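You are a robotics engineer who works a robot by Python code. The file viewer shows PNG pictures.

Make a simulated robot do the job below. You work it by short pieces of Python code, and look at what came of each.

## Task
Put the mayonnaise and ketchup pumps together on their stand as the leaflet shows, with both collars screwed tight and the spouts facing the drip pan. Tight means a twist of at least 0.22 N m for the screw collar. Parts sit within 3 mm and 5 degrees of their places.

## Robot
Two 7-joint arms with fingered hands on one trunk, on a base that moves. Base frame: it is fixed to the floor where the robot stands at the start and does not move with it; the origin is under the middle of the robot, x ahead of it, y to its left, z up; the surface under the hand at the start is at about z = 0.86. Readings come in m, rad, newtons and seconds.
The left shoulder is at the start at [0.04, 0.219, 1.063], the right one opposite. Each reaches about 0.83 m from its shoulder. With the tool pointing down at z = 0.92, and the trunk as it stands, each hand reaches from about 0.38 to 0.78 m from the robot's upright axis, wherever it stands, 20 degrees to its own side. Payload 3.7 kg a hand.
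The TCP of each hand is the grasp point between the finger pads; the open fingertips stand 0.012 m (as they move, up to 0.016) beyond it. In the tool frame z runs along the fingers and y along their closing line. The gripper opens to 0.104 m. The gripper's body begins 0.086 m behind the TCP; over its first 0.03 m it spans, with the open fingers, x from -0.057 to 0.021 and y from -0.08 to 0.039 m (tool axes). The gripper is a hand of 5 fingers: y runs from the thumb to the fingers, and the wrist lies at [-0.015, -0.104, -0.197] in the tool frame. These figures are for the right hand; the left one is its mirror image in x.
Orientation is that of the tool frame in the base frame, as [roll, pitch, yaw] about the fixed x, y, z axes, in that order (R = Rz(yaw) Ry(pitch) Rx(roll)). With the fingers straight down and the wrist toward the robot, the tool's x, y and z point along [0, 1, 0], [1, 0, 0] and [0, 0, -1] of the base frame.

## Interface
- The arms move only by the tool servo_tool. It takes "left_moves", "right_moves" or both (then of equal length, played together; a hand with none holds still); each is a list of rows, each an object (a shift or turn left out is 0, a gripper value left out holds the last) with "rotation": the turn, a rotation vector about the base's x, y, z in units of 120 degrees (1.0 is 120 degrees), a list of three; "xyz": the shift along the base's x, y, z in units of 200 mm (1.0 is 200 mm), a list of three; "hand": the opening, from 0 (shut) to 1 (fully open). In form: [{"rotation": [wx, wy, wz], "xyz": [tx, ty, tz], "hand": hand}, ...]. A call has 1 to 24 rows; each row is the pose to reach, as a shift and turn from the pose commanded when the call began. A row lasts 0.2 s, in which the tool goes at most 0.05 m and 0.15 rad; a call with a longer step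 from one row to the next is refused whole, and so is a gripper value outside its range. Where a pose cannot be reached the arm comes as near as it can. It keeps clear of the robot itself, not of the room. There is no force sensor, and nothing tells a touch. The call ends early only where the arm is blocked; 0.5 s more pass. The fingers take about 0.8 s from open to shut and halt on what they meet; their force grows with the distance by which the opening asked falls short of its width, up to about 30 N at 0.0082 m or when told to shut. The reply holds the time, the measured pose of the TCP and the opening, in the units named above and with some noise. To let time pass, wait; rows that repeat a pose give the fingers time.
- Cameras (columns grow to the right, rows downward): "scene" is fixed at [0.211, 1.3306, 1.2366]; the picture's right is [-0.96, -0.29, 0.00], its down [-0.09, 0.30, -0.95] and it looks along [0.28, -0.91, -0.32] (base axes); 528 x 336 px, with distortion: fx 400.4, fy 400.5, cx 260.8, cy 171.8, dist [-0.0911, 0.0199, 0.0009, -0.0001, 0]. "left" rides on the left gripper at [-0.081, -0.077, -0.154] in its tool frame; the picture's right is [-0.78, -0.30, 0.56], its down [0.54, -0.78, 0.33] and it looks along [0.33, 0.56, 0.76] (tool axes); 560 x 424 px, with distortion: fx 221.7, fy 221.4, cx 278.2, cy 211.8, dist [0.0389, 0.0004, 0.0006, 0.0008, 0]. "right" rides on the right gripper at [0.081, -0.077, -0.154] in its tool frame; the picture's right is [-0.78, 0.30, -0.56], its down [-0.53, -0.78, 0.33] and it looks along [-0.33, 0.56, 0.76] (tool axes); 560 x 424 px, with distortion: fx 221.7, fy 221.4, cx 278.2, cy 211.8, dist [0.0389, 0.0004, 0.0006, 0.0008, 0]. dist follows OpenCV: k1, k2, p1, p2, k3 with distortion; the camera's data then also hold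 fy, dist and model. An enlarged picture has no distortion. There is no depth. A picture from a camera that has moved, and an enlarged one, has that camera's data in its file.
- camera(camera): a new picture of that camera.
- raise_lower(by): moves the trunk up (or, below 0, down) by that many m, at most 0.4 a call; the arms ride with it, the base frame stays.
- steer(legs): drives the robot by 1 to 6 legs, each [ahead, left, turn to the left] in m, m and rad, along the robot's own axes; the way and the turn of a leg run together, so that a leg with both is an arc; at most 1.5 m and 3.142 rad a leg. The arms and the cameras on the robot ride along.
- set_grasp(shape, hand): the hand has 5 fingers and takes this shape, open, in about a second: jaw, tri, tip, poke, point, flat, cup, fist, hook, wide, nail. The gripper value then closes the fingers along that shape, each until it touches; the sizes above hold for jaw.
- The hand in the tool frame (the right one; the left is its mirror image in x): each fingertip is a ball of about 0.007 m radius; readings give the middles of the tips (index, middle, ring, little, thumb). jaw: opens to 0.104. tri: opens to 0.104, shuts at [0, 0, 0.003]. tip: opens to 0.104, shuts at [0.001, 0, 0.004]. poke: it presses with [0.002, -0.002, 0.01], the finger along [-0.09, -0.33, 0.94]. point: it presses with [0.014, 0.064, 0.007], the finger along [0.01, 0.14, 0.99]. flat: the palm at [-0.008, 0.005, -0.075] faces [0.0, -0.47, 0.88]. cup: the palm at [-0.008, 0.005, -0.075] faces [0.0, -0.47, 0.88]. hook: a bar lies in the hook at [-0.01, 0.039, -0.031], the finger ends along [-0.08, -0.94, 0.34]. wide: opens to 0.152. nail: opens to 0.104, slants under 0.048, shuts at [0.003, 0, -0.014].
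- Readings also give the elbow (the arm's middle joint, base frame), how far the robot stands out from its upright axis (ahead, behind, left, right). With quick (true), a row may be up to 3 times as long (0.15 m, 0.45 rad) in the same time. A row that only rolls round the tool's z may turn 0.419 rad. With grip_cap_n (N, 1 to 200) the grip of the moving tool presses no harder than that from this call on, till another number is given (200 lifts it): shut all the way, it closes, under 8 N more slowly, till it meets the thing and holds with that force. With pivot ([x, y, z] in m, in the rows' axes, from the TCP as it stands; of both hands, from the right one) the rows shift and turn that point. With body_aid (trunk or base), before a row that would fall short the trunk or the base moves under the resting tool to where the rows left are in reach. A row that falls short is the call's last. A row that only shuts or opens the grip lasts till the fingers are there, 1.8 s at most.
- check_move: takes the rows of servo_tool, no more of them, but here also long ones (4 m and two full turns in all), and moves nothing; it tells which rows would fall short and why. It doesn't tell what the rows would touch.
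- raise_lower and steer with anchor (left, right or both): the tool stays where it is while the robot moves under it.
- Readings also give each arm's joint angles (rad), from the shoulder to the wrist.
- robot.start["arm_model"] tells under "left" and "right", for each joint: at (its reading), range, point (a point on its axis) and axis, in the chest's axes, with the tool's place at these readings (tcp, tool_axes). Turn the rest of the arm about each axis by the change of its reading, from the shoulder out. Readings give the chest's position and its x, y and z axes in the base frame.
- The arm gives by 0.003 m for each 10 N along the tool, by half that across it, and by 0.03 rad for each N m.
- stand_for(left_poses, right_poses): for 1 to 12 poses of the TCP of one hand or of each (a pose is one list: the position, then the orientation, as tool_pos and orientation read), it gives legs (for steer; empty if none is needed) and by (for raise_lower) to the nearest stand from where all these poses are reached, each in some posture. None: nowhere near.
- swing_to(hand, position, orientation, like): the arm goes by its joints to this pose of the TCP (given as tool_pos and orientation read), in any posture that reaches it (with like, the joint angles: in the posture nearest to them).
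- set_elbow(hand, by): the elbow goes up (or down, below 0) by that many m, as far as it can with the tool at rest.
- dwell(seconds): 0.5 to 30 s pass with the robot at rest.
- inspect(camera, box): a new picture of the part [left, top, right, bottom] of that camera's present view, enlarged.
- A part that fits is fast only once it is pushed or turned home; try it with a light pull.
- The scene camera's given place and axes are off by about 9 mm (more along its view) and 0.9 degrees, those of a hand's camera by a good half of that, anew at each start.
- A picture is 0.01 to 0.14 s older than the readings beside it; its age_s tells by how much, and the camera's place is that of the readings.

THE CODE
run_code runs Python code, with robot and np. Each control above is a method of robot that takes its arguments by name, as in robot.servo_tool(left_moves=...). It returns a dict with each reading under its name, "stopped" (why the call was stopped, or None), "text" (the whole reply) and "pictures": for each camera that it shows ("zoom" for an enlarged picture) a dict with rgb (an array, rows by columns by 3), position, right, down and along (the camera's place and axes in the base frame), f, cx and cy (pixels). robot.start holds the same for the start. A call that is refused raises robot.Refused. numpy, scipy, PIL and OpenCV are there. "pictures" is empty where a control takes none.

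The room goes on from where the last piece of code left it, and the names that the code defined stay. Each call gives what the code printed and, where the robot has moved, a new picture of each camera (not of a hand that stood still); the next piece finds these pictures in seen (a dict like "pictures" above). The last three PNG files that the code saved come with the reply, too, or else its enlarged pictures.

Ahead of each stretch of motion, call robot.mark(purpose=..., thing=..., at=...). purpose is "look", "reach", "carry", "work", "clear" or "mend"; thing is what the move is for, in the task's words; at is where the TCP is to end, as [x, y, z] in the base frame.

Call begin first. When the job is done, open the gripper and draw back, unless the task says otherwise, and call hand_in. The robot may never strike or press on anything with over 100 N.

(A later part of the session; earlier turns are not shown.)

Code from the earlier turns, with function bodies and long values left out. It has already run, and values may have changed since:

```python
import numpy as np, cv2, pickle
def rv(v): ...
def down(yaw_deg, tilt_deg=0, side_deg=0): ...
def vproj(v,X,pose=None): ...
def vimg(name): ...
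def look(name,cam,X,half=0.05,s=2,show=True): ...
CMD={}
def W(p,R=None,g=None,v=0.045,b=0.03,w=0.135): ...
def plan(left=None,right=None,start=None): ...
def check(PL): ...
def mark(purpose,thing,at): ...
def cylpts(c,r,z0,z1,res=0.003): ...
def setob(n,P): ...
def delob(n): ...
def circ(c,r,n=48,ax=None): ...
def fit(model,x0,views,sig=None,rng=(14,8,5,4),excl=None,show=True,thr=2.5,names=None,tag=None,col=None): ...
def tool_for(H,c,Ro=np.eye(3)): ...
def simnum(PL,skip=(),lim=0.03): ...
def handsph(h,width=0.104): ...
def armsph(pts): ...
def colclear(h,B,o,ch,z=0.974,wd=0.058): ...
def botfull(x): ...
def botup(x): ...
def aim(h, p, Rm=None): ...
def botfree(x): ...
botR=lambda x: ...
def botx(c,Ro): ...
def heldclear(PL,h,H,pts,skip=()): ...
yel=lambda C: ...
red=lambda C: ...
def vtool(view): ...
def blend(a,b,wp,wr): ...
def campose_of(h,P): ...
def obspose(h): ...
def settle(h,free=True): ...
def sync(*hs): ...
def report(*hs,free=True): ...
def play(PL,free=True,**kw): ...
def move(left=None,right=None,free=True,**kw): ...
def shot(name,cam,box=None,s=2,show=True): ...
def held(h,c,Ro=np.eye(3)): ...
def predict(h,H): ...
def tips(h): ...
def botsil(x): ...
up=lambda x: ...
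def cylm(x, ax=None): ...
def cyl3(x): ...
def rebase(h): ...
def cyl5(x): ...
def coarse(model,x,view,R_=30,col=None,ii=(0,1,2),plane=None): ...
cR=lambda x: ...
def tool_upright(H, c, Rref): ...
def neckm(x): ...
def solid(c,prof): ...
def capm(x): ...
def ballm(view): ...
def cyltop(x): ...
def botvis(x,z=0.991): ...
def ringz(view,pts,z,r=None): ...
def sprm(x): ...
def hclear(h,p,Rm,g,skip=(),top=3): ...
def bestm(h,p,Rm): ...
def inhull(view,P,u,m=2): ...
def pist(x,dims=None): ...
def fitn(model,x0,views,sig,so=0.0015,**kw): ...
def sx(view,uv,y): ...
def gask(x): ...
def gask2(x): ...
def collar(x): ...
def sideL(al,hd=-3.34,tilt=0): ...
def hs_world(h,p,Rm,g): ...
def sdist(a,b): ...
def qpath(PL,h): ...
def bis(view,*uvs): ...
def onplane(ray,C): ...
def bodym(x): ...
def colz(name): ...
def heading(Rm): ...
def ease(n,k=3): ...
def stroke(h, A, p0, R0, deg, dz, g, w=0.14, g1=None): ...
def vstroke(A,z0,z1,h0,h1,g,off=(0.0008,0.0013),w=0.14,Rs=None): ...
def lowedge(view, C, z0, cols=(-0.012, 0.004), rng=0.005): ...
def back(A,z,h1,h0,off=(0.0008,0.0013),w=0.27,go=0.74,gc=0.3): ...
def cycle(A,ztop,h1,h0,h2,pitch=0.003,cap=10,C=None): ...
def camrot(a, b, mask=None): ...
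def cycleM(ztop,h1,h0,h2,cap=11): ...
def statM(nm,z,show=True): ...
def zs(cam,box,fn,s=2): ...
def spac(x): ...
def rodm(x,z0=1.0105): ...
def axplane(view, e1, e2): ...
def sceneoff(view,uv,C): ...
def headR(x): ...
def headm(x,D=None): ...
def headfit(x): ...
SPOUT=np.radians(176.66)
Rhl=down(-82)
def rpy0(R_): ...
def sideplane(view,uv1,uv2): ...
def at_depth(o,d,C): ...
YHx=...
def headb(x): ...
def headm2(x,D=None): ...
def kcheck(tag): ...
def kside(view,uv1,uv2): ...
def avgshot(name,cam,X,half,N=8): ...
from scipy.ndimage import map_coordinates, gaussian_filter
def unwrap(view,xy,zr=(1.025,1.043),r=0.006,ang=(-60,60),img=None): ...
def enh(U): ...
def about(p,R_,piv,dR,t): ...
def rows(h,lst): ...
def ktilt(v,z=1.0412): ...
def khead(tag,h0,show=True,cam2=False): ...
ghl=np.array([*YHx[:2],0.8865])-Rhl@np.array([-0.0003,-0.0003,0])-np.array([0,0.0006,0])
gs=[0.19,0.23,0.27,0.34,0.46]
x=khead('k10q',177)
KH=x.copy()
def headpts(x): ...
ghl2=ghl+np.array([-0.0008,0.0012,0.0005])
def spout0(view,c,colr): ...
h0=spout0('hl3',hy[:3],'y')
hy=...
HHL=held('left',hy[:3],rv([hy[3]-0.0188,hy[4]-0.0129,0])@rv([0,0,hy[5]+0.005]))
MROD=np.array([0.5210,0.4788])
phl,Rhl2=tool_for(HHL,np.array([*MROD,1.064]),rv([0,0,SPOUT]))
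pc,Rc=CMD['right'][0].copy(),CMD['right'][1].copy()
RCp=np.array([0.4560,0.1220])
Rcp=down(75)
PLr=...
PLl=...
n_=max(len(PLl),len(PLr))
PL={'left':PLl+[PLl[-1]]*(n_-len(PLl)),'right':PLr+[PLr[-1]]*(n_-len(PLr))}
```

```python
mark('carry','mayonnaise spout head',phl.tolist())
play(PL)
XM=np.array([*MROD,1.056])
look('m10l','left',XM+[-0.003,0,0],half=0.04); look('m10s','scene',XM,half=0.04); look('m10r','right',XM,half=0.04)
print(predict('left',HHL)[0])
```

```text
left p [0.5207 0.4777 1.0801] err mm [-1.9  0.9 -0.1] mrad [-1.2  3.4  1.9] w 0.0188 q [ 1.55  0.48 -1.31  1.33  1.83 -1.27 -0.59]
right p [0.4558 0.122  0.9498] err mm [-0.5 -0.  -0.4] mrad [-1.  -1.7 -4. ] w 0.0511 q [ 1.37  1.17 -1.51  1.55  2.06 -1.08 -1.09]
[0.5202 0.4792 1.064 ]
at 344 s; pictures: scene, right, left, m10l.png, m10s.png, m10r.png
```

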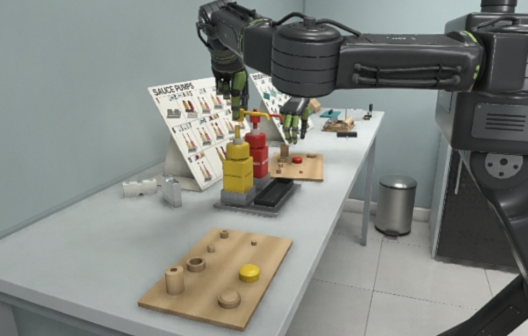

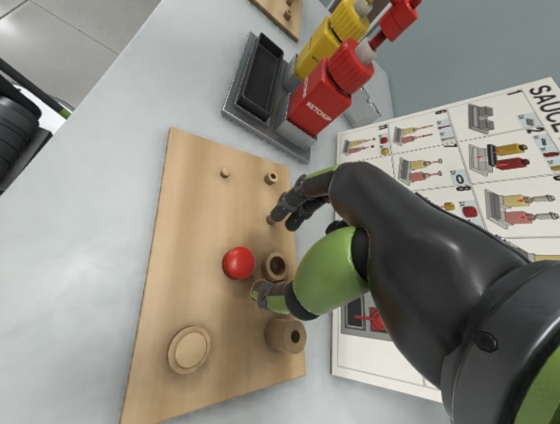

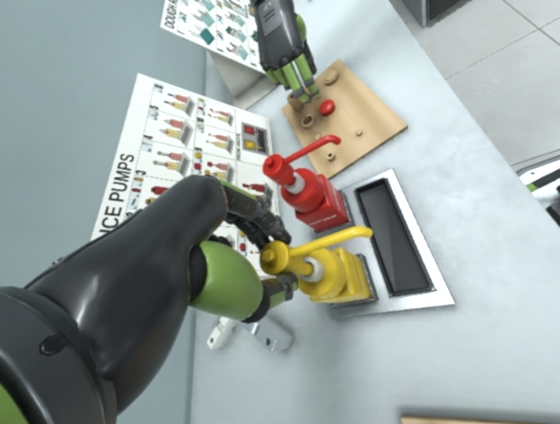

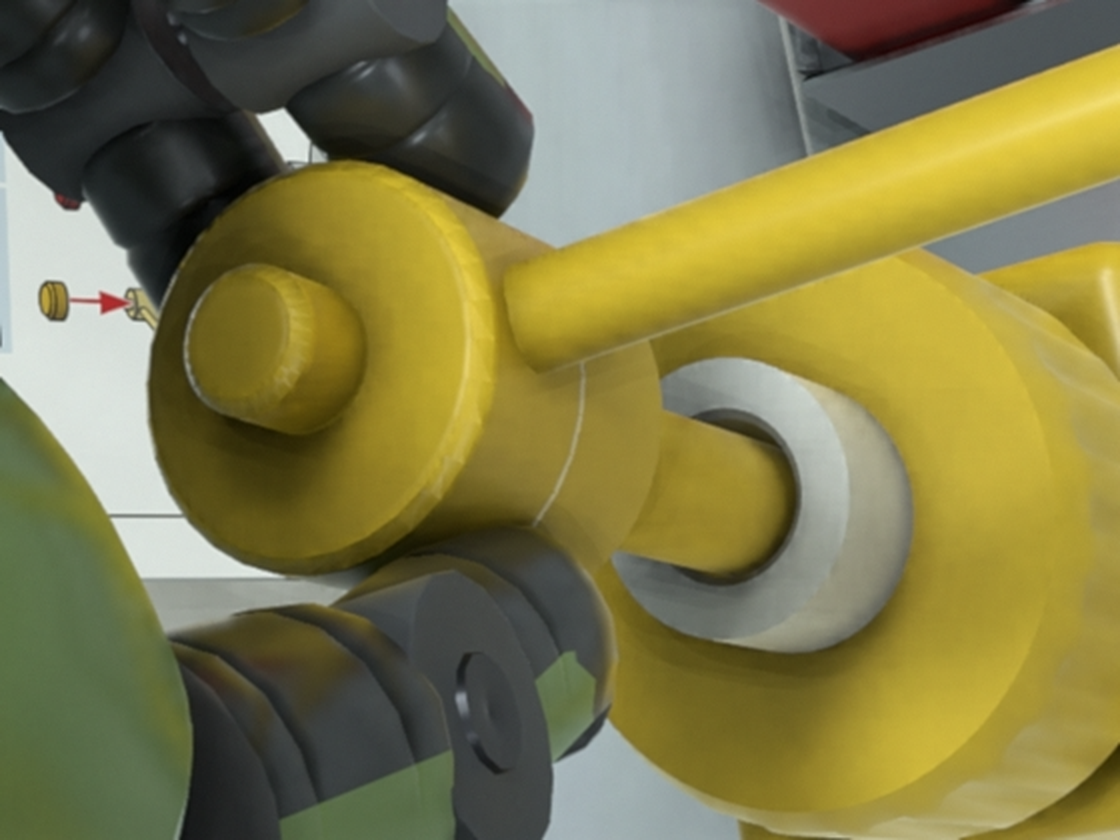

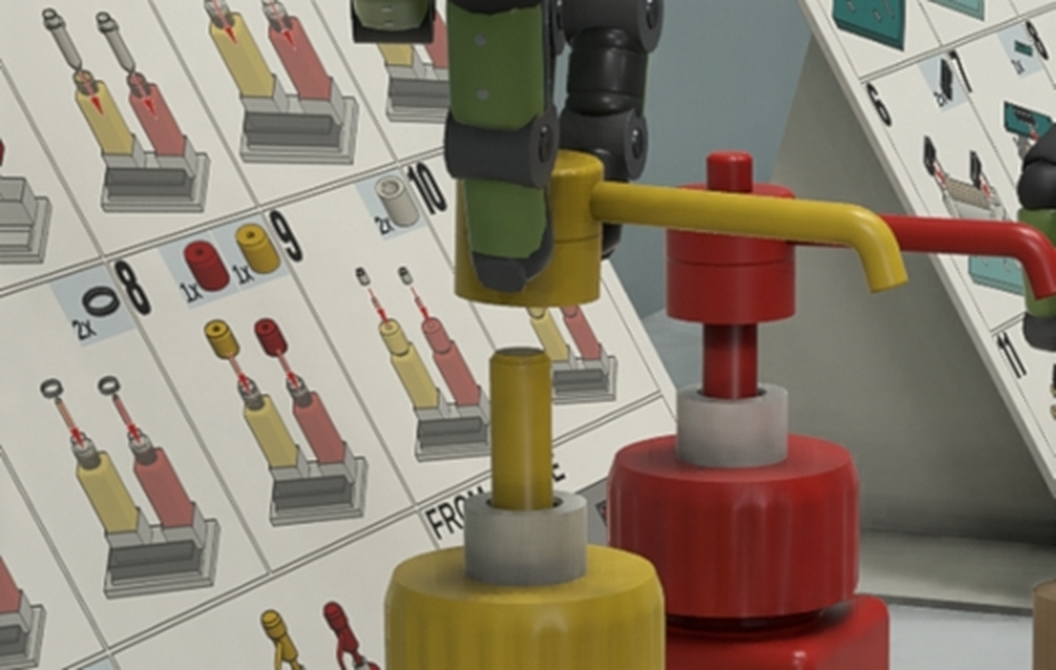

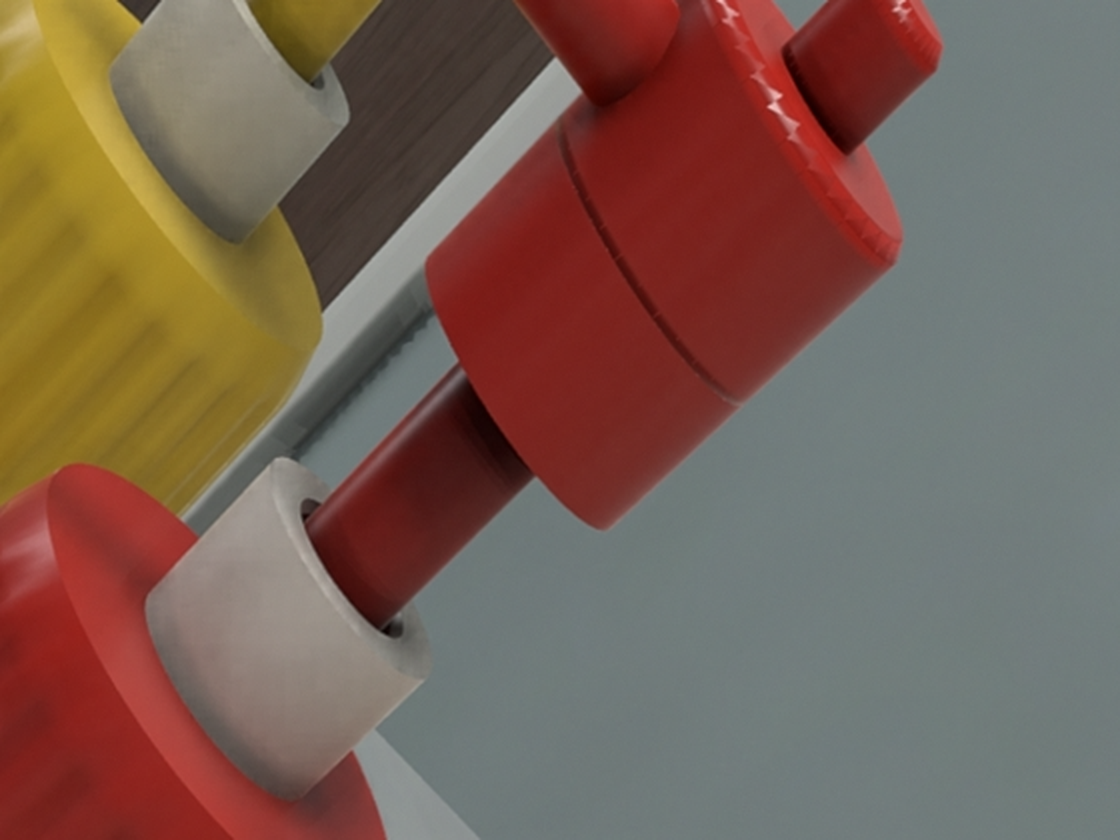

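```python
c0,R0_=predict('left',HHL)
h0=spout0('m10l',c0,'y'); print(h0)
hx=fit(headm,[*c0,0.018,0.012,np.radians(176.6)],['m10l'],sig=[0.003,0.003,0.0003,0.03,0.03,0.1],rng=(14,8,5,4),tag='f1'); print(np.degrees(hx[5]))
o,nl=axplane('m10l',[(664,409),(765,440)],[(617,550),(715,574)])
print('n',nl,'off',(np.array([hx[0],hx[1],1.052])-o)@nl,'tilt n',np.array([hx[4]-0.0129,-(hx[3]-0.0188)])@nl[:2])
us=np.array([0.94,0.341])
hs_=fit(headm,[0.5205,0.479,1.064,0,0,np.radians(176.6)],['m10s'],sig=[0.003,0.0003,0.003,0.01,0.03,0.01],rng=(14,8,5,4),tag='f2')
def rod6(x,z0=1.026):
    top=np.array(x[:3]); ax=rv([x[3],x[4],0]); f=lambda r,z:(circ([0,0,z],r)@ax.T)+top
    return [('hull',np.vstack([f(0.005,0),f(0.0059,-0.001),f(0.0059,z0-x[2])]))]
rs_=fit(rod6,[0.5215,0.479,1.053,0,0],['m10s'],sig=[0.003,0.0003,0.003,0.005,0.03],rng=(14,8,5,4),show=False)
print('scene lat',(hs_[:2]-rs_[:2])@us,'gap',hs_[2]-rs_[2],'tilt',np.array([hs_[4],-hs_[3]])@us,np.array([rs_[4],-rs_[3]])@us)
look('cr1','right',np.array([*RCp,0.88]),half=0.035)
```

```text
179.5
f1 [ 0.5201  0.4793  1.0645  0.0181 -0.0147  3.1254] sd [0.0001 0.0001 0.0002 0.0027 0.003  0.0013] n [420] inl 0.64
179.07290191109325
n [0.4979 0.8672 0.    ] off -0.001023116947705976 tilt n -0.01316450250687065
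f2 [ 0.5207  0.479   1.0645  0.0044 -0.0482  3.0825] sd [0.0001 0.0003 0.0001 0.0071 0.0034 0.0094] n [150] inl 0.63
fit [ 0.5225  0.479   1.0529 -0.0002 -0.0008] sd [0.0002 0.0003 0.0002 0.005  0.0106] n [49] inl 0.88
scene lat -0.001607375113026637 gap 0.011658547772582128 tilt -0.04677506100331122 -0.0007081384478967319
at 344 s; pictures: f1.png, f2.png, cr1.png
```

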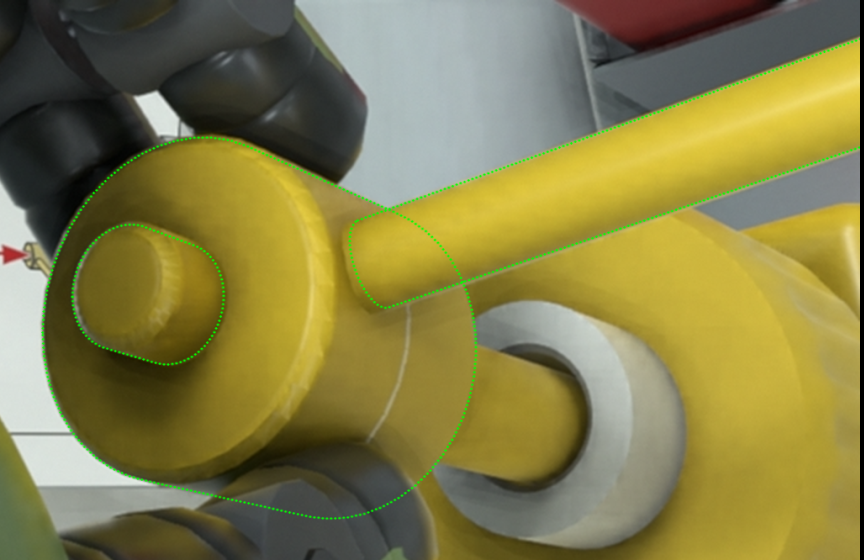

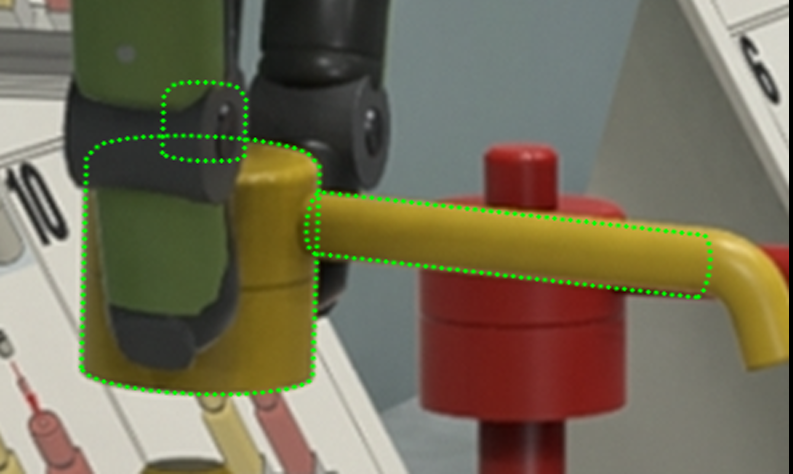

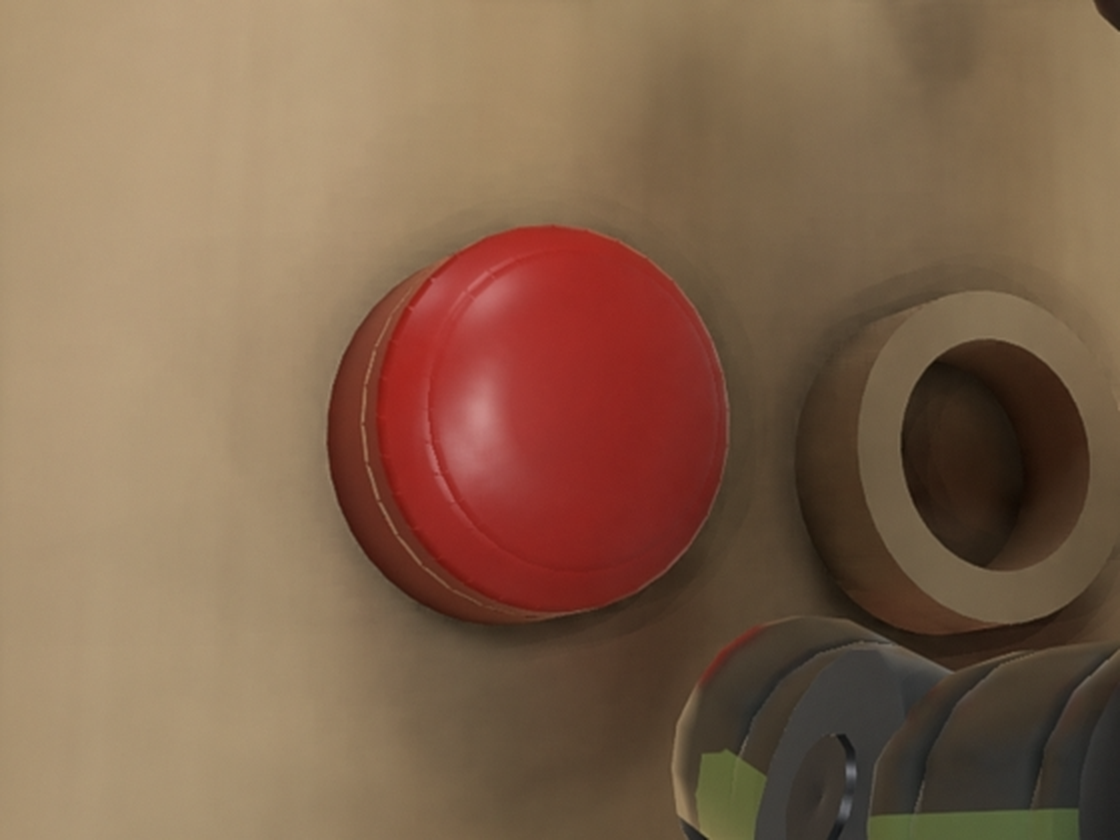

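```python
cbl=np.array([hx[0],hx[1],1.0646])
HHL=held('left',cbl,rv([0.0,-0.036,0])@rv([0,0,np.radians(179.6)]))
MT=cbl[:2]+np.array([0.00148,0.00033])
p1l,Rhl2=tool_for(HHL,np.array([*MT,1.0556]),rv([0,0,SPOUT])); print(p1l,heading(Rhl2))
CP={'r':0.0166,'h1':0.0105,'r2':0.0138,'h2':0.014,'h3':0.0165,'zs':0.008}
def capn(x,D=None):
    D=D or CP; Ro=rv([x[3],x[4],0]); c=np.array(x[:3]); f=lambda r,z:(circ([0,0,z],r)@Ro.T)+c
    return [('hull',np.vstack([f(D['r'],0),f(D['r'],D['h1']),f(D['r2'],D['h2']),f(D['r2']*0.5,D['h2']+0.75*(D['h3']-D['h2'])),f(0.001,D['h3'])]))]
def capfit(x):
    D=dict(CP); D.update(r=x[5],h1=x[6],r2=x[7],h2=x[8],h3=x[9]); return capn(x,D)
look('cys','scene',np.array([0.3897,0.7905,0.878]),half=0.03)
cy=fit(capfit,[0.3897,0.7905,0.870,0,0,0.0166,0.0105,0.0138,0.014,0.0165],['cys'],sig=[0.003,0.003,0.0001,0.001,0.001,0.001,0.002,0.001,0.002,0.002],rng=(16,10,6,4),tag='f1')
cr=fit(capfit,[0.456,0.122,0.870,0,0,*cy[5:]],['cr1'],sig=[0.003,0.003,0.0001,0.001,0.001,0.001,0.001,0.001,0.001,0.001],rng=(24,12,6,4),tag='f2')
```

```text
[0.5227 0.478  1.0711] -83.50152483758283
f1 [0.3897 0.7908 0.87   0.     0.     0.0168 0.0121 0.0138 0.0157 0.0165] sd [0.0001 0.0002 0.0001 0.001  0.001  0.0001 0.0003 0.0004 0.0003 0.002 ] n [111] inl 0.92
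f2 [0.4556 0.1228 0.87   0.0001 0.0001 0.0171 0.0113 0.0138 0.0157 0.0165] sd [0.0001 0.     0.0001 0.001  0.001  0.     0.0002 0.001  0.001  0.001 ] n [179] inl 0.90
at 344 s; pictures: cys.png, f1.png, f2.png
```

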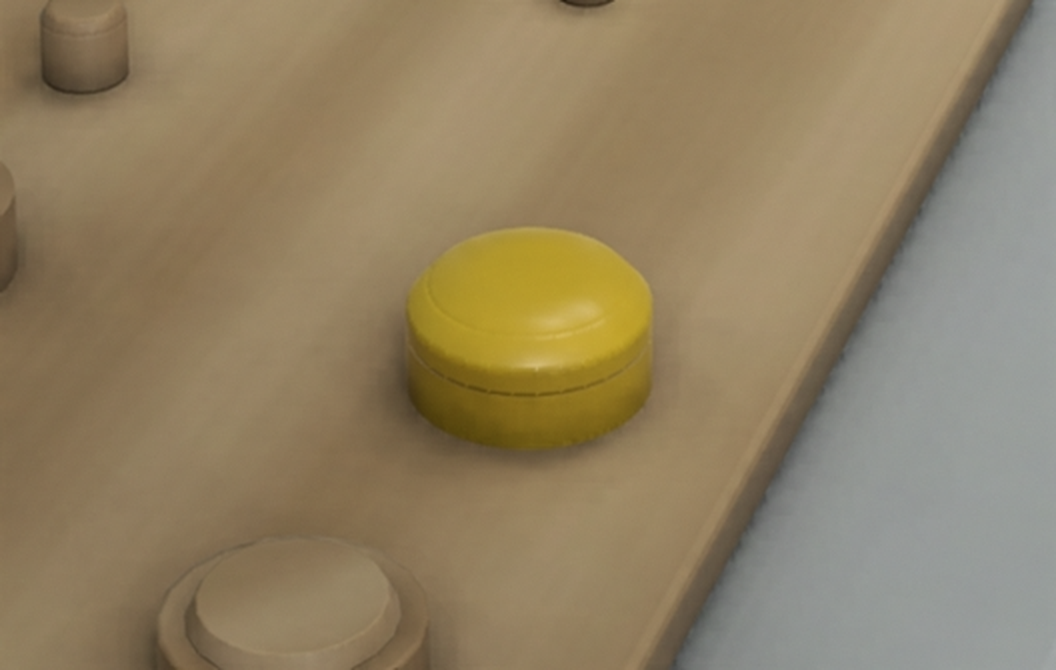

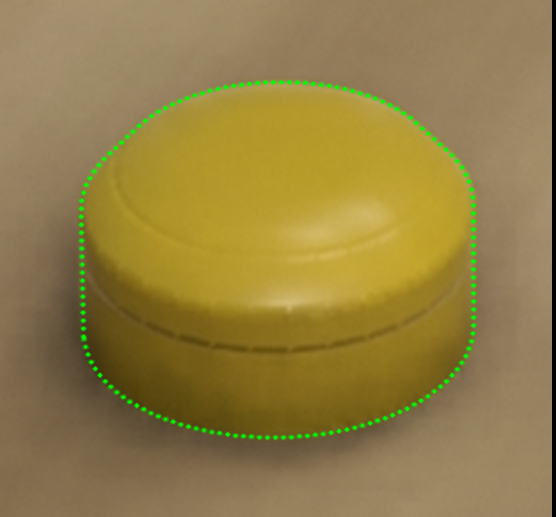

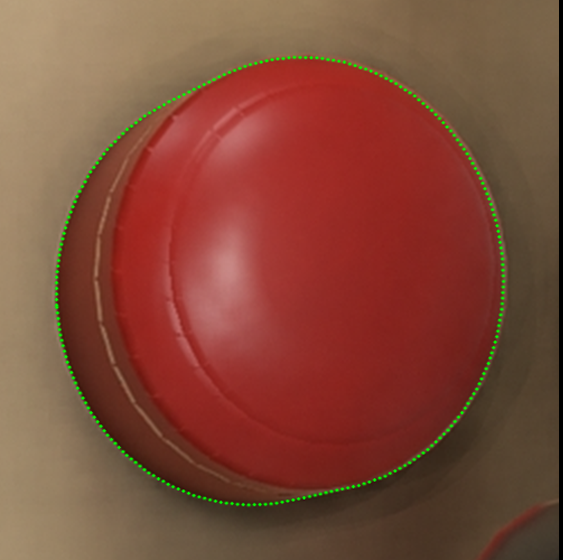

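```python
CP.update(r=0.017,h1=0.0118,r2=0.0138,h2=0.0157,h3=0.018)
gc_=np.array([cr[0],cr[1],0.8830])-Rcp@np.array([0.0008,0.0008,0])
PL=plan(right=[W(gc_+[0,0,0.025],Rcp,0.5,v=0.025,b=0.01),W(gc_,Rcp,0.5,v=0.012)],left=[W(p1l,Rhl2,v=0.004)])
mark('carry','mayonnaise spout head',(p1l-[0,0,0.0145]).tolist())
play(PL)
def mcheck(tag):
    look(tag+'l','left',XM+[-0.003,0,-0.003],half=0.04); look(tag+'s','scene',XM,half=0.04)
mcheck('m10b'); print(predict('left',HHL)[0],MT)
```

```text
left p [0.5229 0.4781 1.0711] err mm [0.7 0.2 0. ] mrad [ 2.7 -5.7  2.6] w 0.0184 q [ 1.53  0.45 -1.3   1.26  1.86 -1.32 -0.67]
right p [0.4566 0.1221 0.8832] err mm [0.9 0.5 0.6] mrad [-0.9 -1.4 -4.4] w 0.0511 q [ 1.23  1.12 -1.51  1.48  2.06 -0.98 -1.2 ]
[0.5219 0.4797 1.0556] [0.5215 0.4796]
at 345 s; pictures: scene, right, left, m10bl.png, m10bs.png
```

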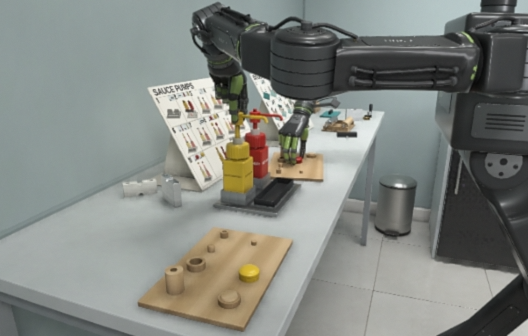

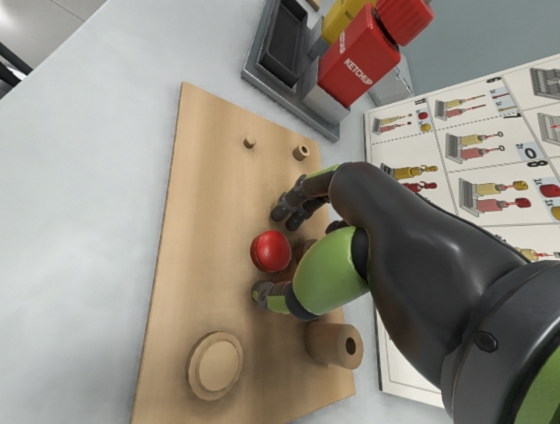

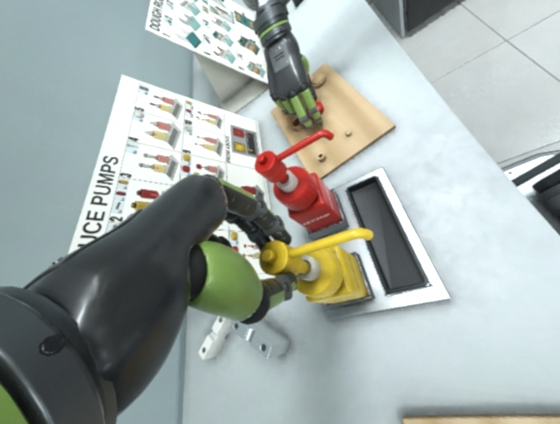

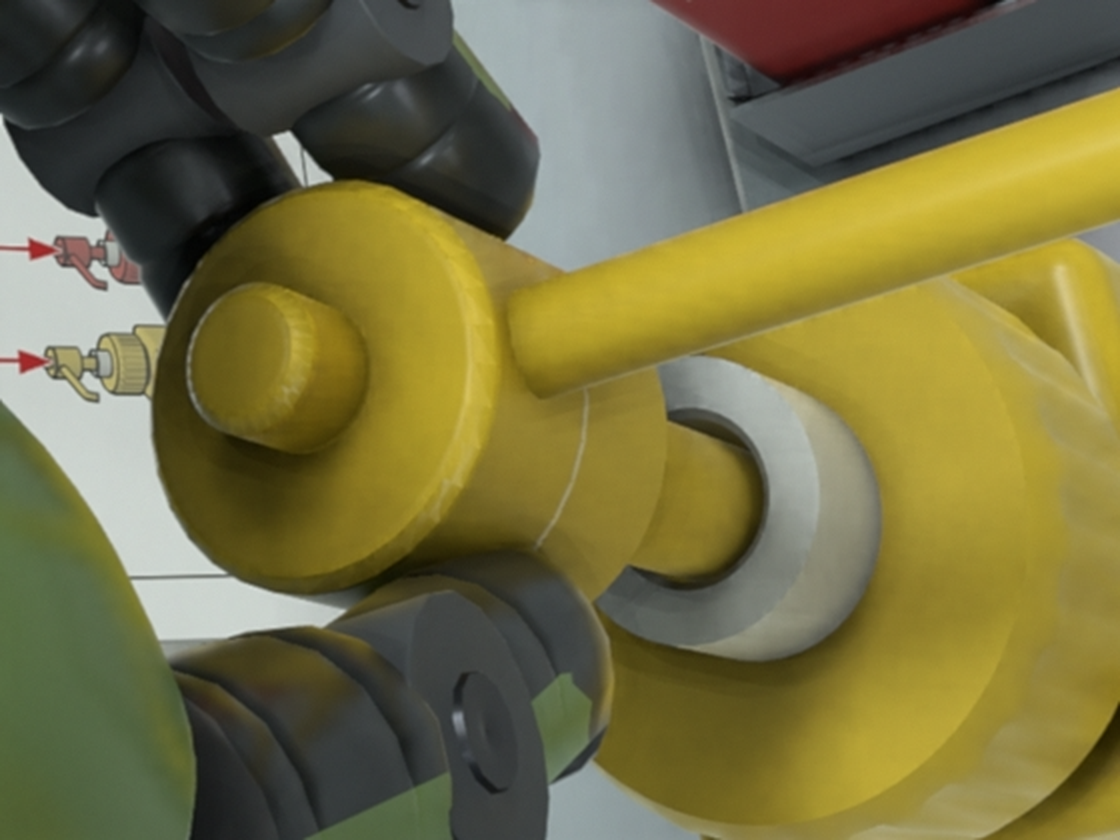

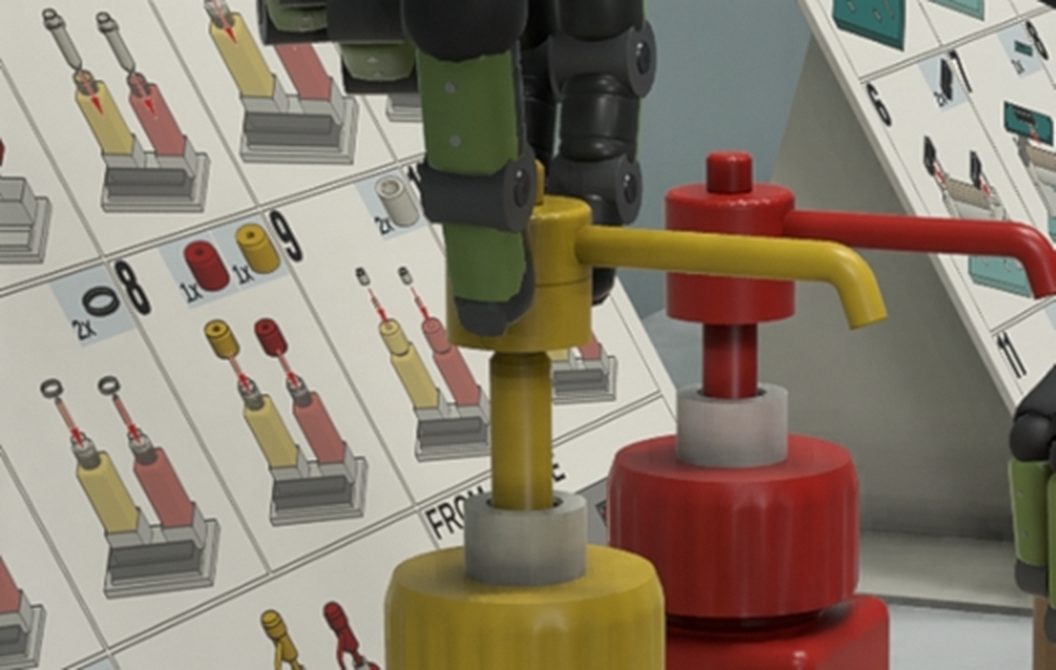

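```python
c0,R0_=predict('left',HHL)
hx=fit(headm,[*c0,0.018,0.012,np.radians(176.6)],['m10bl'],sig=[0.003,0.003,0.0003,0.03,0.03,0.1],rng=(14,8,5,4),show=False); print(np.degrees(hx[5]))
o,nl=axplane('m10bl',[(668,421),(735,443)],[(632,567),(680,579)])
off=(np.array([hx[0],hx[1],1.052])-o)@nl; print('n',nl,'off',off)
if abs(off)<0.001:
    p2l=p1l+np.array([-0.0003,0,0])-np.array([-0.2,0.6,0])*off
    mark('work','mayonnaise spout head',(p2l-[0,0,0.015]).tolist())
    move(left=[W(p2l-[0,0,0.002],Rhl2,v=0.002,b=0.0005),W(p2l-[0,0,0.023],Rhl2,v=0.003)],free=False)
    mcheck('m10c'); print(predict('left',HHL)[0])
```

```text
fit [0.5216 0.4798 1.0563 0.0301 0.0169 3.05  ] sd [0.0001 0.0001 0.0002 0.0027 0.0031 0.0013] n [425] inl 0.56
174.7507728377432
n [ 0.5505  0.8348 -0.0109] off -0.0002426937524844372
left p [0.5222 0.4769 1.0545] err mm [-0.1 -1.3  6.5] mrad [-2.8 -1.3  3.1] w 0.019 q [ 1.5   0.45 -1.3   1.26  1.85 -1.3  -0.68]
[0.5211 0.4784 1.0391]
at 347 s; pictures: scene, left, m10cl.png, m10cs.png
```

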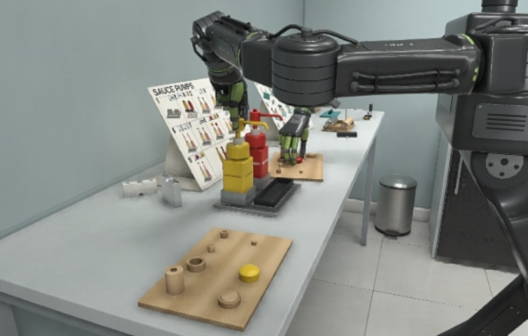

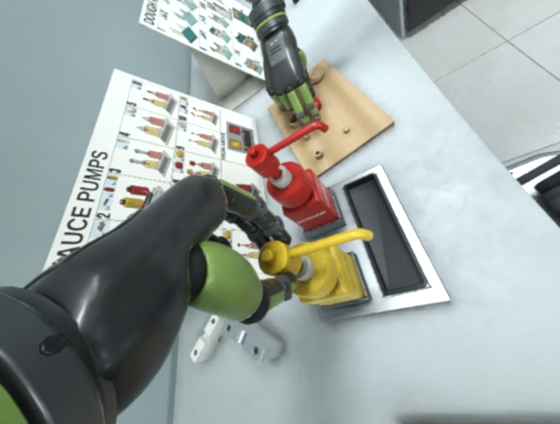

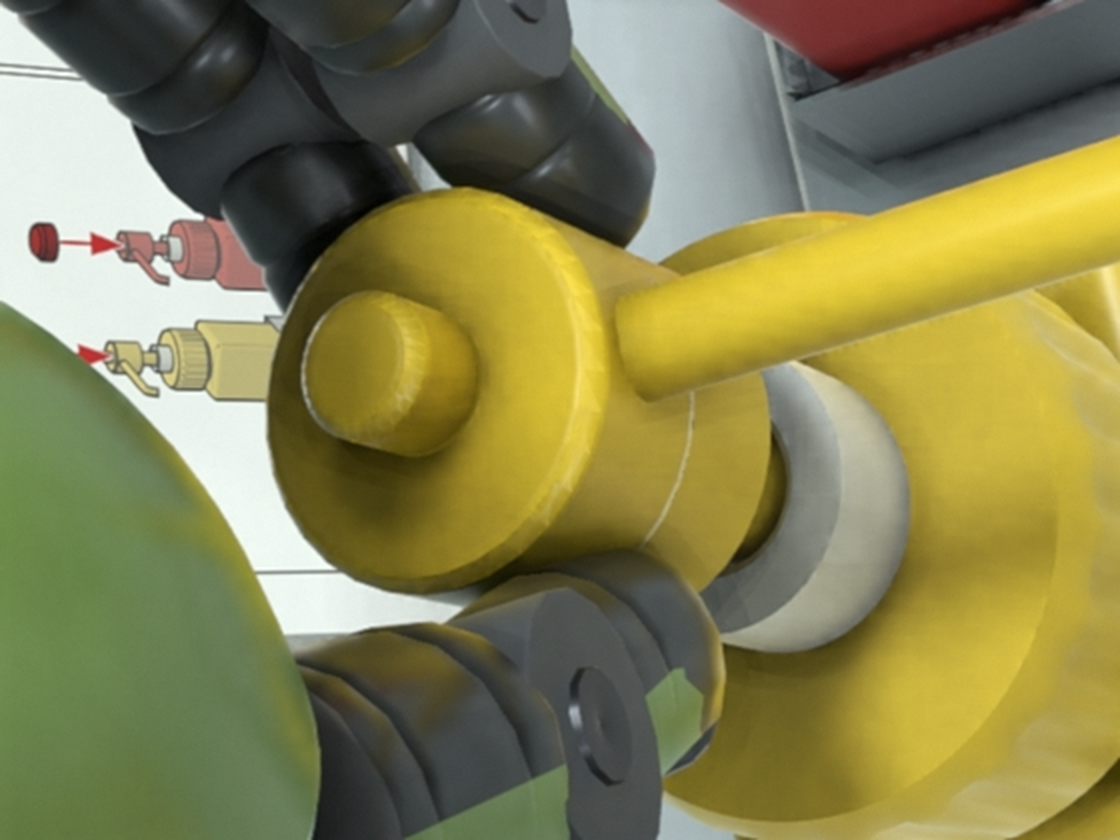

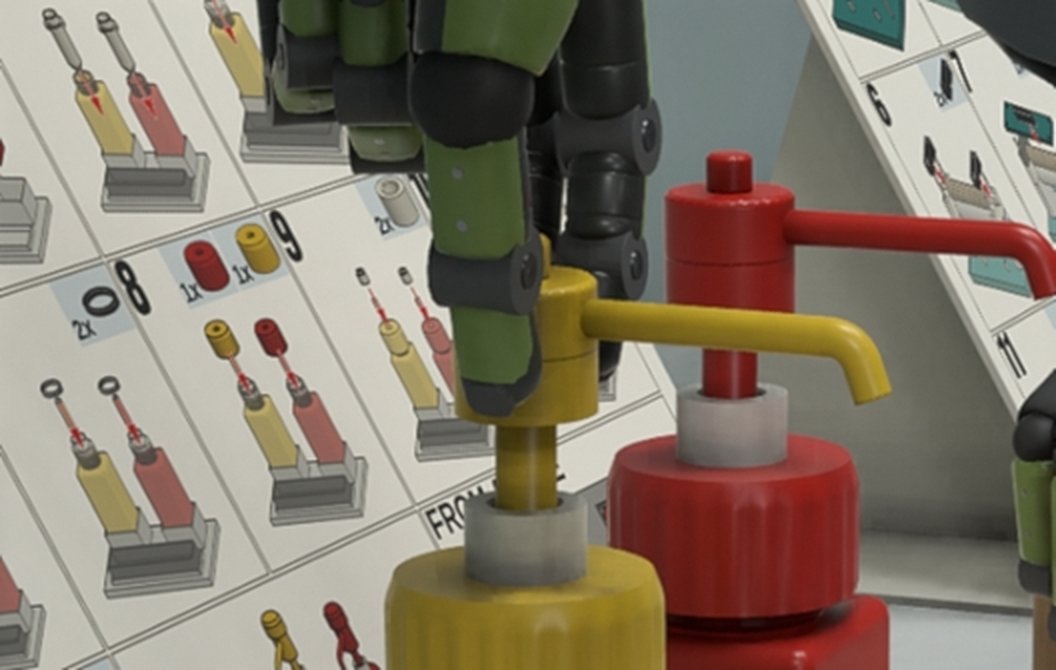

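```python
def mscene(v,z,h0=176.6):
    x=fit(headm,[0.5215,0.479,z,0,0,np.radians(h0)],[v],sig=[0.003,0.0003,0.003,0.01,0.03,0.01],rng=(14,8,5,4),show=False,tag=v)
    c=fit(collar,[0.5217,0.479,1.0098,0,0],[v],sig=[0.003,0.0003,0.003,0.01,0.03],rng=(14,8,4),show=False,tag='collar'); return x,c
mscene('m10cs',1.0412)
play({'left':[(p2l-[0,0,z],Rhl2,0.03) for z in (0.0245,0.026)]},free=False)
look('m10ds','scene',XM,half=0.04,show=False); mscene('m10ds',1.0412)
mark('work','mayonnaise spout head',[p2l[0],p2l[1],1.0690])
ppl=np.array([p2l[0],p2l[1],0])
play({'left':[(ppl+[0,0,z],Rhl2,0.03) for z in (1.050,1.055,1.059,1.063,1.066,1.0690)]},free=False)
mcheck('m10e'); mscene('m10es',1.0545)
```

```text
m10cs [ 0.5212  0.479   1.0416 -0.0057 -0.0108  3.0824] sd [0.0002 0.0003 0.0001 0.0073 0.0029 0.0088] n [148] inl 0.77
collar [ 0.5223  0.479   1.0097 -0.0011 -0.0003] sd [0.0002 0.0003 0.0001 0.0031 0.0036] n [119] inl 0.86
left p [0.5222 0.4769 1.0548] err mm [-0.2 -1.2  9.7] mrad [-4.8 -3.6  3.3] w 0.019 q [ 1.5   0.45 -1.3   1.26  1.85 -1.29 -0.68]
m10ds [ 0.5211  0.479   1.0409 -0.0065 -0.0112  3.0823] sd [0.0001 0.0003 0.0001 0.007  0.0029 0.0089] n [154] inl 0.73
collar [ 0.5222  0.479   1.0097 -0.0006 -0.0002] sd [0.0002 0.0003 0.0001 0.0031 0.0036] n [117] inl 0.82
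left p [0.5227 0.4785 1.0685] err mm [ 0.3  0.4 -0.5] mrad [1.8 3.2 1.3] w 0.0183 q [ 1.52  0.45 -1.29  1.25  1.86 -1.33 -0.67]
m10es [ 0.5221  0.479   1.0528 -0.0068  0.0036  3.0812] sd [0.0002 0.0003 0.0001 0.0074 0.003  0.0085] n [152] inl 0.68
collar [ 0.5227  0.479   1.0102 -0.0026  0.0035] sd [0.0002 0.0003 0.0001 0.0029 0.0034] n [126] inl 0.75
at 350 s; pictures: scene, left, m10el.png, m10es.png
```

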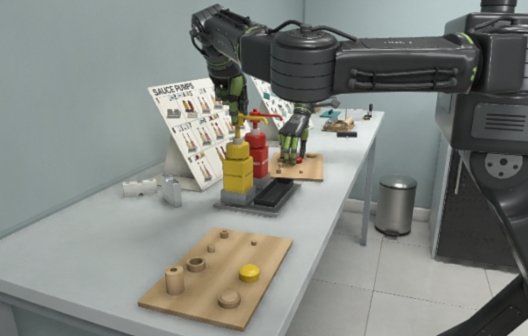

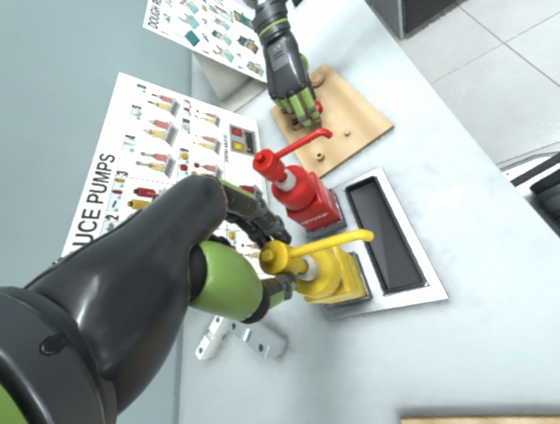

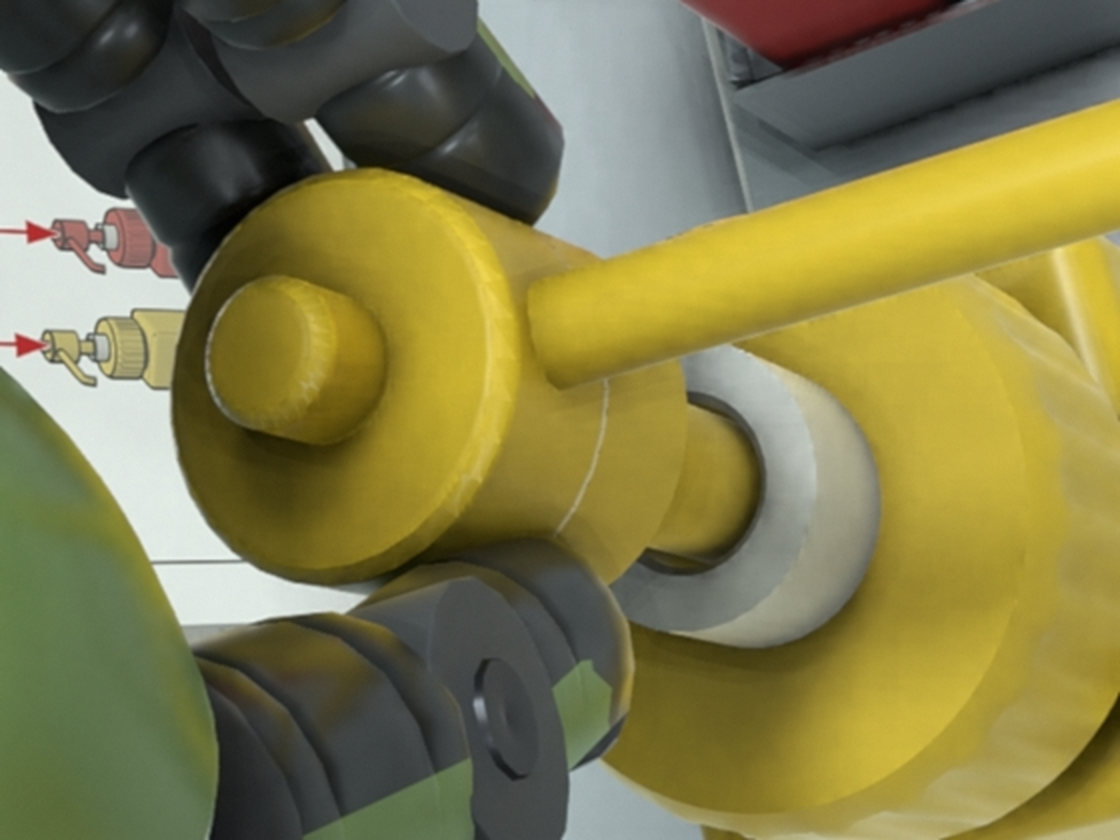

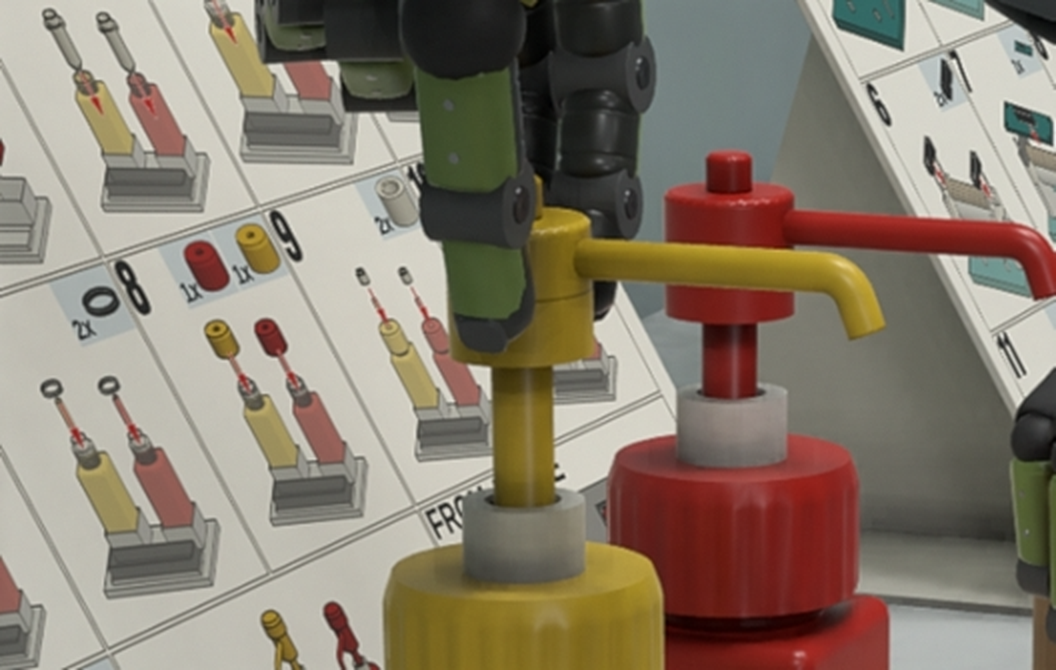

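```python
def mhead(tag,z=1.0418,show=True):
    look(tag,'left',np.array([0.50,0.48,z+0.013]),half=0.06,show=False)
    h0=spout0(tag,np.array([0.521,0.479,z]),'y')
    x=fit(headm,[0.521,0.479,z,0.015,0.012,np.radians(h0)],[tag],sig=[0.003,0.003,0.0003,0.006,0.006,0.1],rng=(20,12,6,4),tag='f1',show=show)
    print('spout %.1f (mask %.1f)'%(np.degrees(x[5])+0.5,h0)); return x
x=mhead('m10f',1.0535,show=False)
dpsi=SPOUT-(x[5]+np.radians(0.5)); print(np.degrees(dpsi))
pc,Rc=CMD['left'][0].copy(),CMD['left'][1].copy()
piv=pc+Rc@HHL[0]
L_=[]
for t,z in ((0.2,1.067),(0.5,1.063),(0.8,1.059),(1,1.0565),(1,1.0552)):
    p_,R_=about(pc,Rc,piv,rv([0,0,dpsi]),t); p_[2]=z; L_.append((p_,R_,0.03))
mark('carry','mayonnaise spout head',L_[-1][0].tolist())
play({'left':L_},free=False)
play({'left':[L_[-1]]},free=False,grip_cap_n=3)
x=mhead('m10g'); look('m10gs','scene',XM,half=0.04); mscene('m10gs',1.0412)
```

```text
f1 [0.5213 0.4796 1.054  0.0055 0.0211 3.0317] sd [0.0001 0.0001 0.0002 0.0037 0.0039 0.0017] n [300] inl 0.69
spout 174.2 (mask 173.2)
2.454528291960382
left p [0.523  0.4777 1.0551] err mm [ 0.6 -0.5 -0.1] mrad [-0.8  3.  -3.6] w 0.0184 q [ 1.49  0.46 -1.3   1.28  1.83 -1.29 -0.63]
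left p [0.5231 0.4778 1.0555] err mm [ 0.7 -0.4  0.3] mrad [-1.   3.7 -3.3] w 0.0196 q [ 1.49  0.46 -1.29  1.28  1.83 -1.29 -0.63]
f1 [0.521  0.4794 1.042  0.0025 0.0201 3.097 ] sd [0.0001 0.0001 0.0002 0.0038 0.0038 0.0017] n [299] inl 0.80
spout 177.9 (mask 177.2)
m10gs [ 0.5213  0.479   1.0409 -0.0039  0.0152  3.0829] sd [0.0002 0.0003 0.0001 0.0078 0.003  0.0091] n [148] inl 0.73
collar [ 0.5219  0.479   1.0097 -0.0018 -0.0001] sd [0.0002 0.0003 0.0001 0.003  0.0035] n [123] inl 0.80
at 352 s; pictures: scene, left, f1.png, m10gs.png
```

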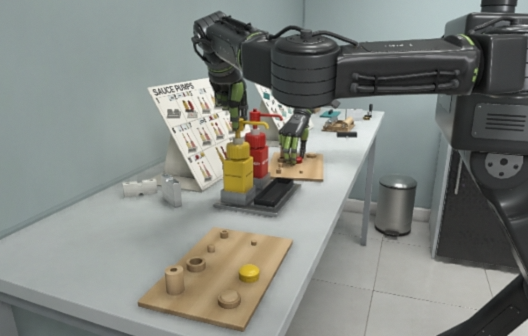

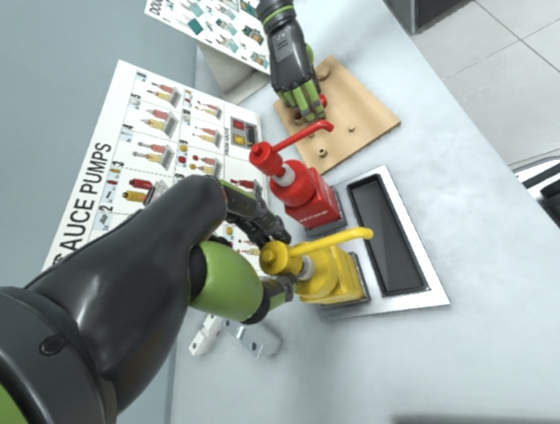

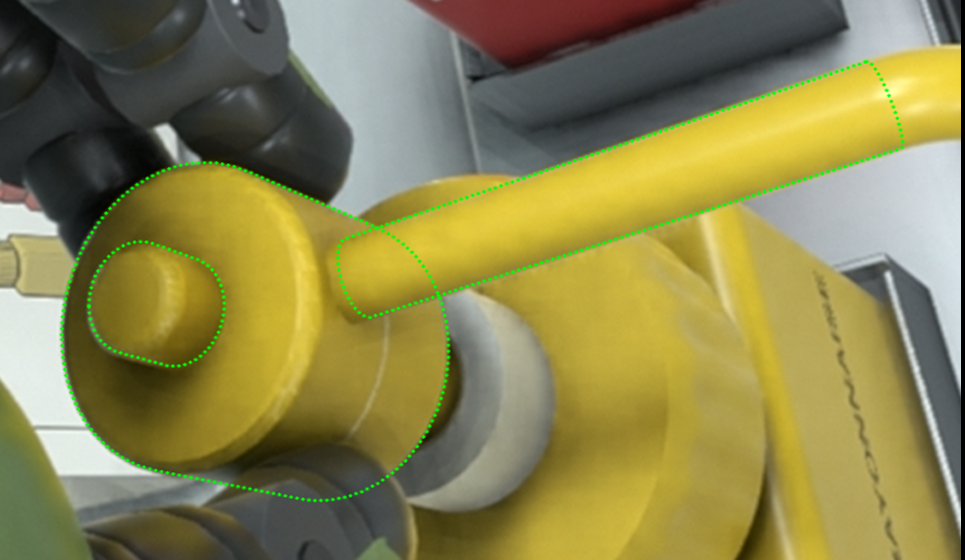

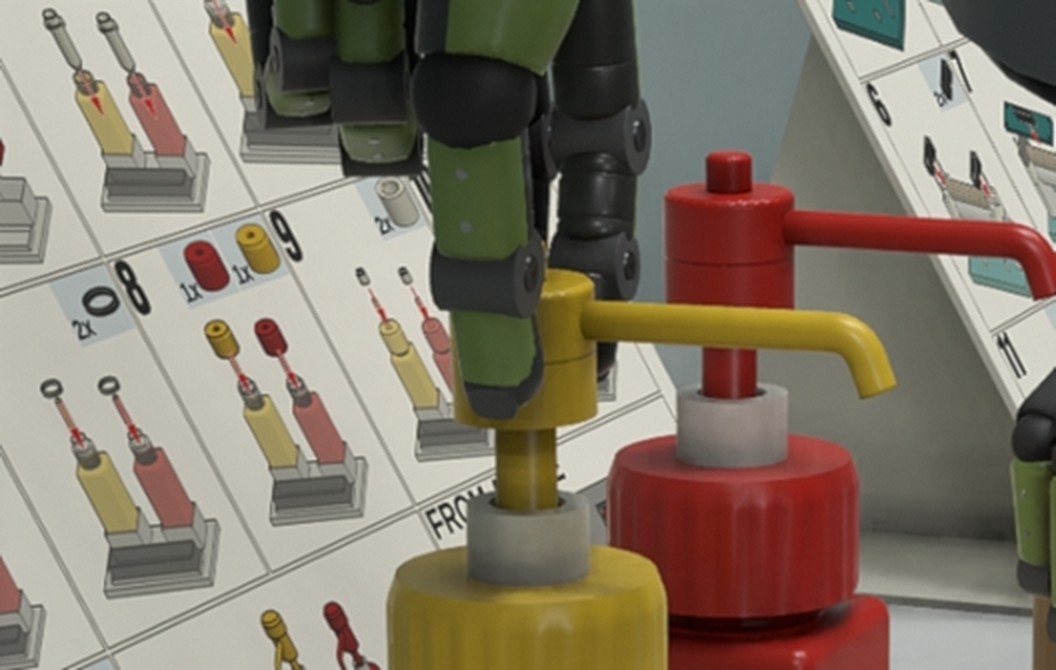

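```python
pc,Rc=CMD['left'][0].copy(),CMD['left'][1].copy()
mark('clear','mayonnaise spout head',(pc+[0,0,0.048]).tolist())
play({'left':[(pc,Rc,g) for g in (0.19,0.23,0.27,0.46)]},free=False)
MH=mhead('m10h')
look('cr2','right',np.array([*RCp,0.88]),half=0.035,show=False)
c2=fit(capn,[cr[0],cr[1],0.870,0,0],['cr2'],sig=[0.003,0.003,0.0002,0.03,0.03],rng=(16,10,6,4),show=False)
gc2=gc_+np.array([-0.0005,-0.0003,-0.0006])
mark('reach','ketchup cap',gc2.tolist())
play({'right':[(gc2,Rcp,0.45),(gc2,Rcp,0.05)]},free=False,grip_cap_n=16)
look('cr3','right',np.array([*RCp,0.88]),half=0.035); tips('right')
c3=fit(capn,c2,['cr3'],sig=[0.003,0.003,0.0002,0.03,0.03],rng=(16,10,6,4),tag='f2')
```

```text
left p [0.5231 0.4778 1.0547] err mm [ 0.7 -0.3 -0.5] mrad [-0.6  4.5 -4.5] w 0.0476 q [ 1.49  0.46 -1.3   1.28  1.83 -1.29 -0.63]
f1 [0.5209 0.4794 1.0417 0.006  0.0171 3.0836] sd [0.0001 0.0001 0.0002 0.003  0.0037 0.0016] n [309] inl 0.83
spout 177.2 (mask 176.0)
fit [ 0.4561  0.1232  0.8704  0.0132 -0.0272] sd [0.0001 0.0001 0.0001 0.0058 0.0062] n [223] inl 0.76
right p [0.4553 0.1214 0.8835] err mm [-0.4 -0.2  1.1] mrad [0.3 0.7 2. ] w 0.0249 q [ 1.22  1.12 -1.51  1.48  2.06 -0.98 -1.2 ]
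right tips tool [[0.0098, 0.0203, 0.0045], [-0.0093, 0.0204, 0.0035], [0.0002, -0.0199, 0.0029]]
f2 [ 0.4562  0.1238  0.8708  0.0081 -0.0334] sd [0.0001 0.0001 0.0002 0.0076 0.007 ] n [190] inl 0.64
at 355 s; pictures: scene, right, left, f1.png, cr3.png, f2.png
```

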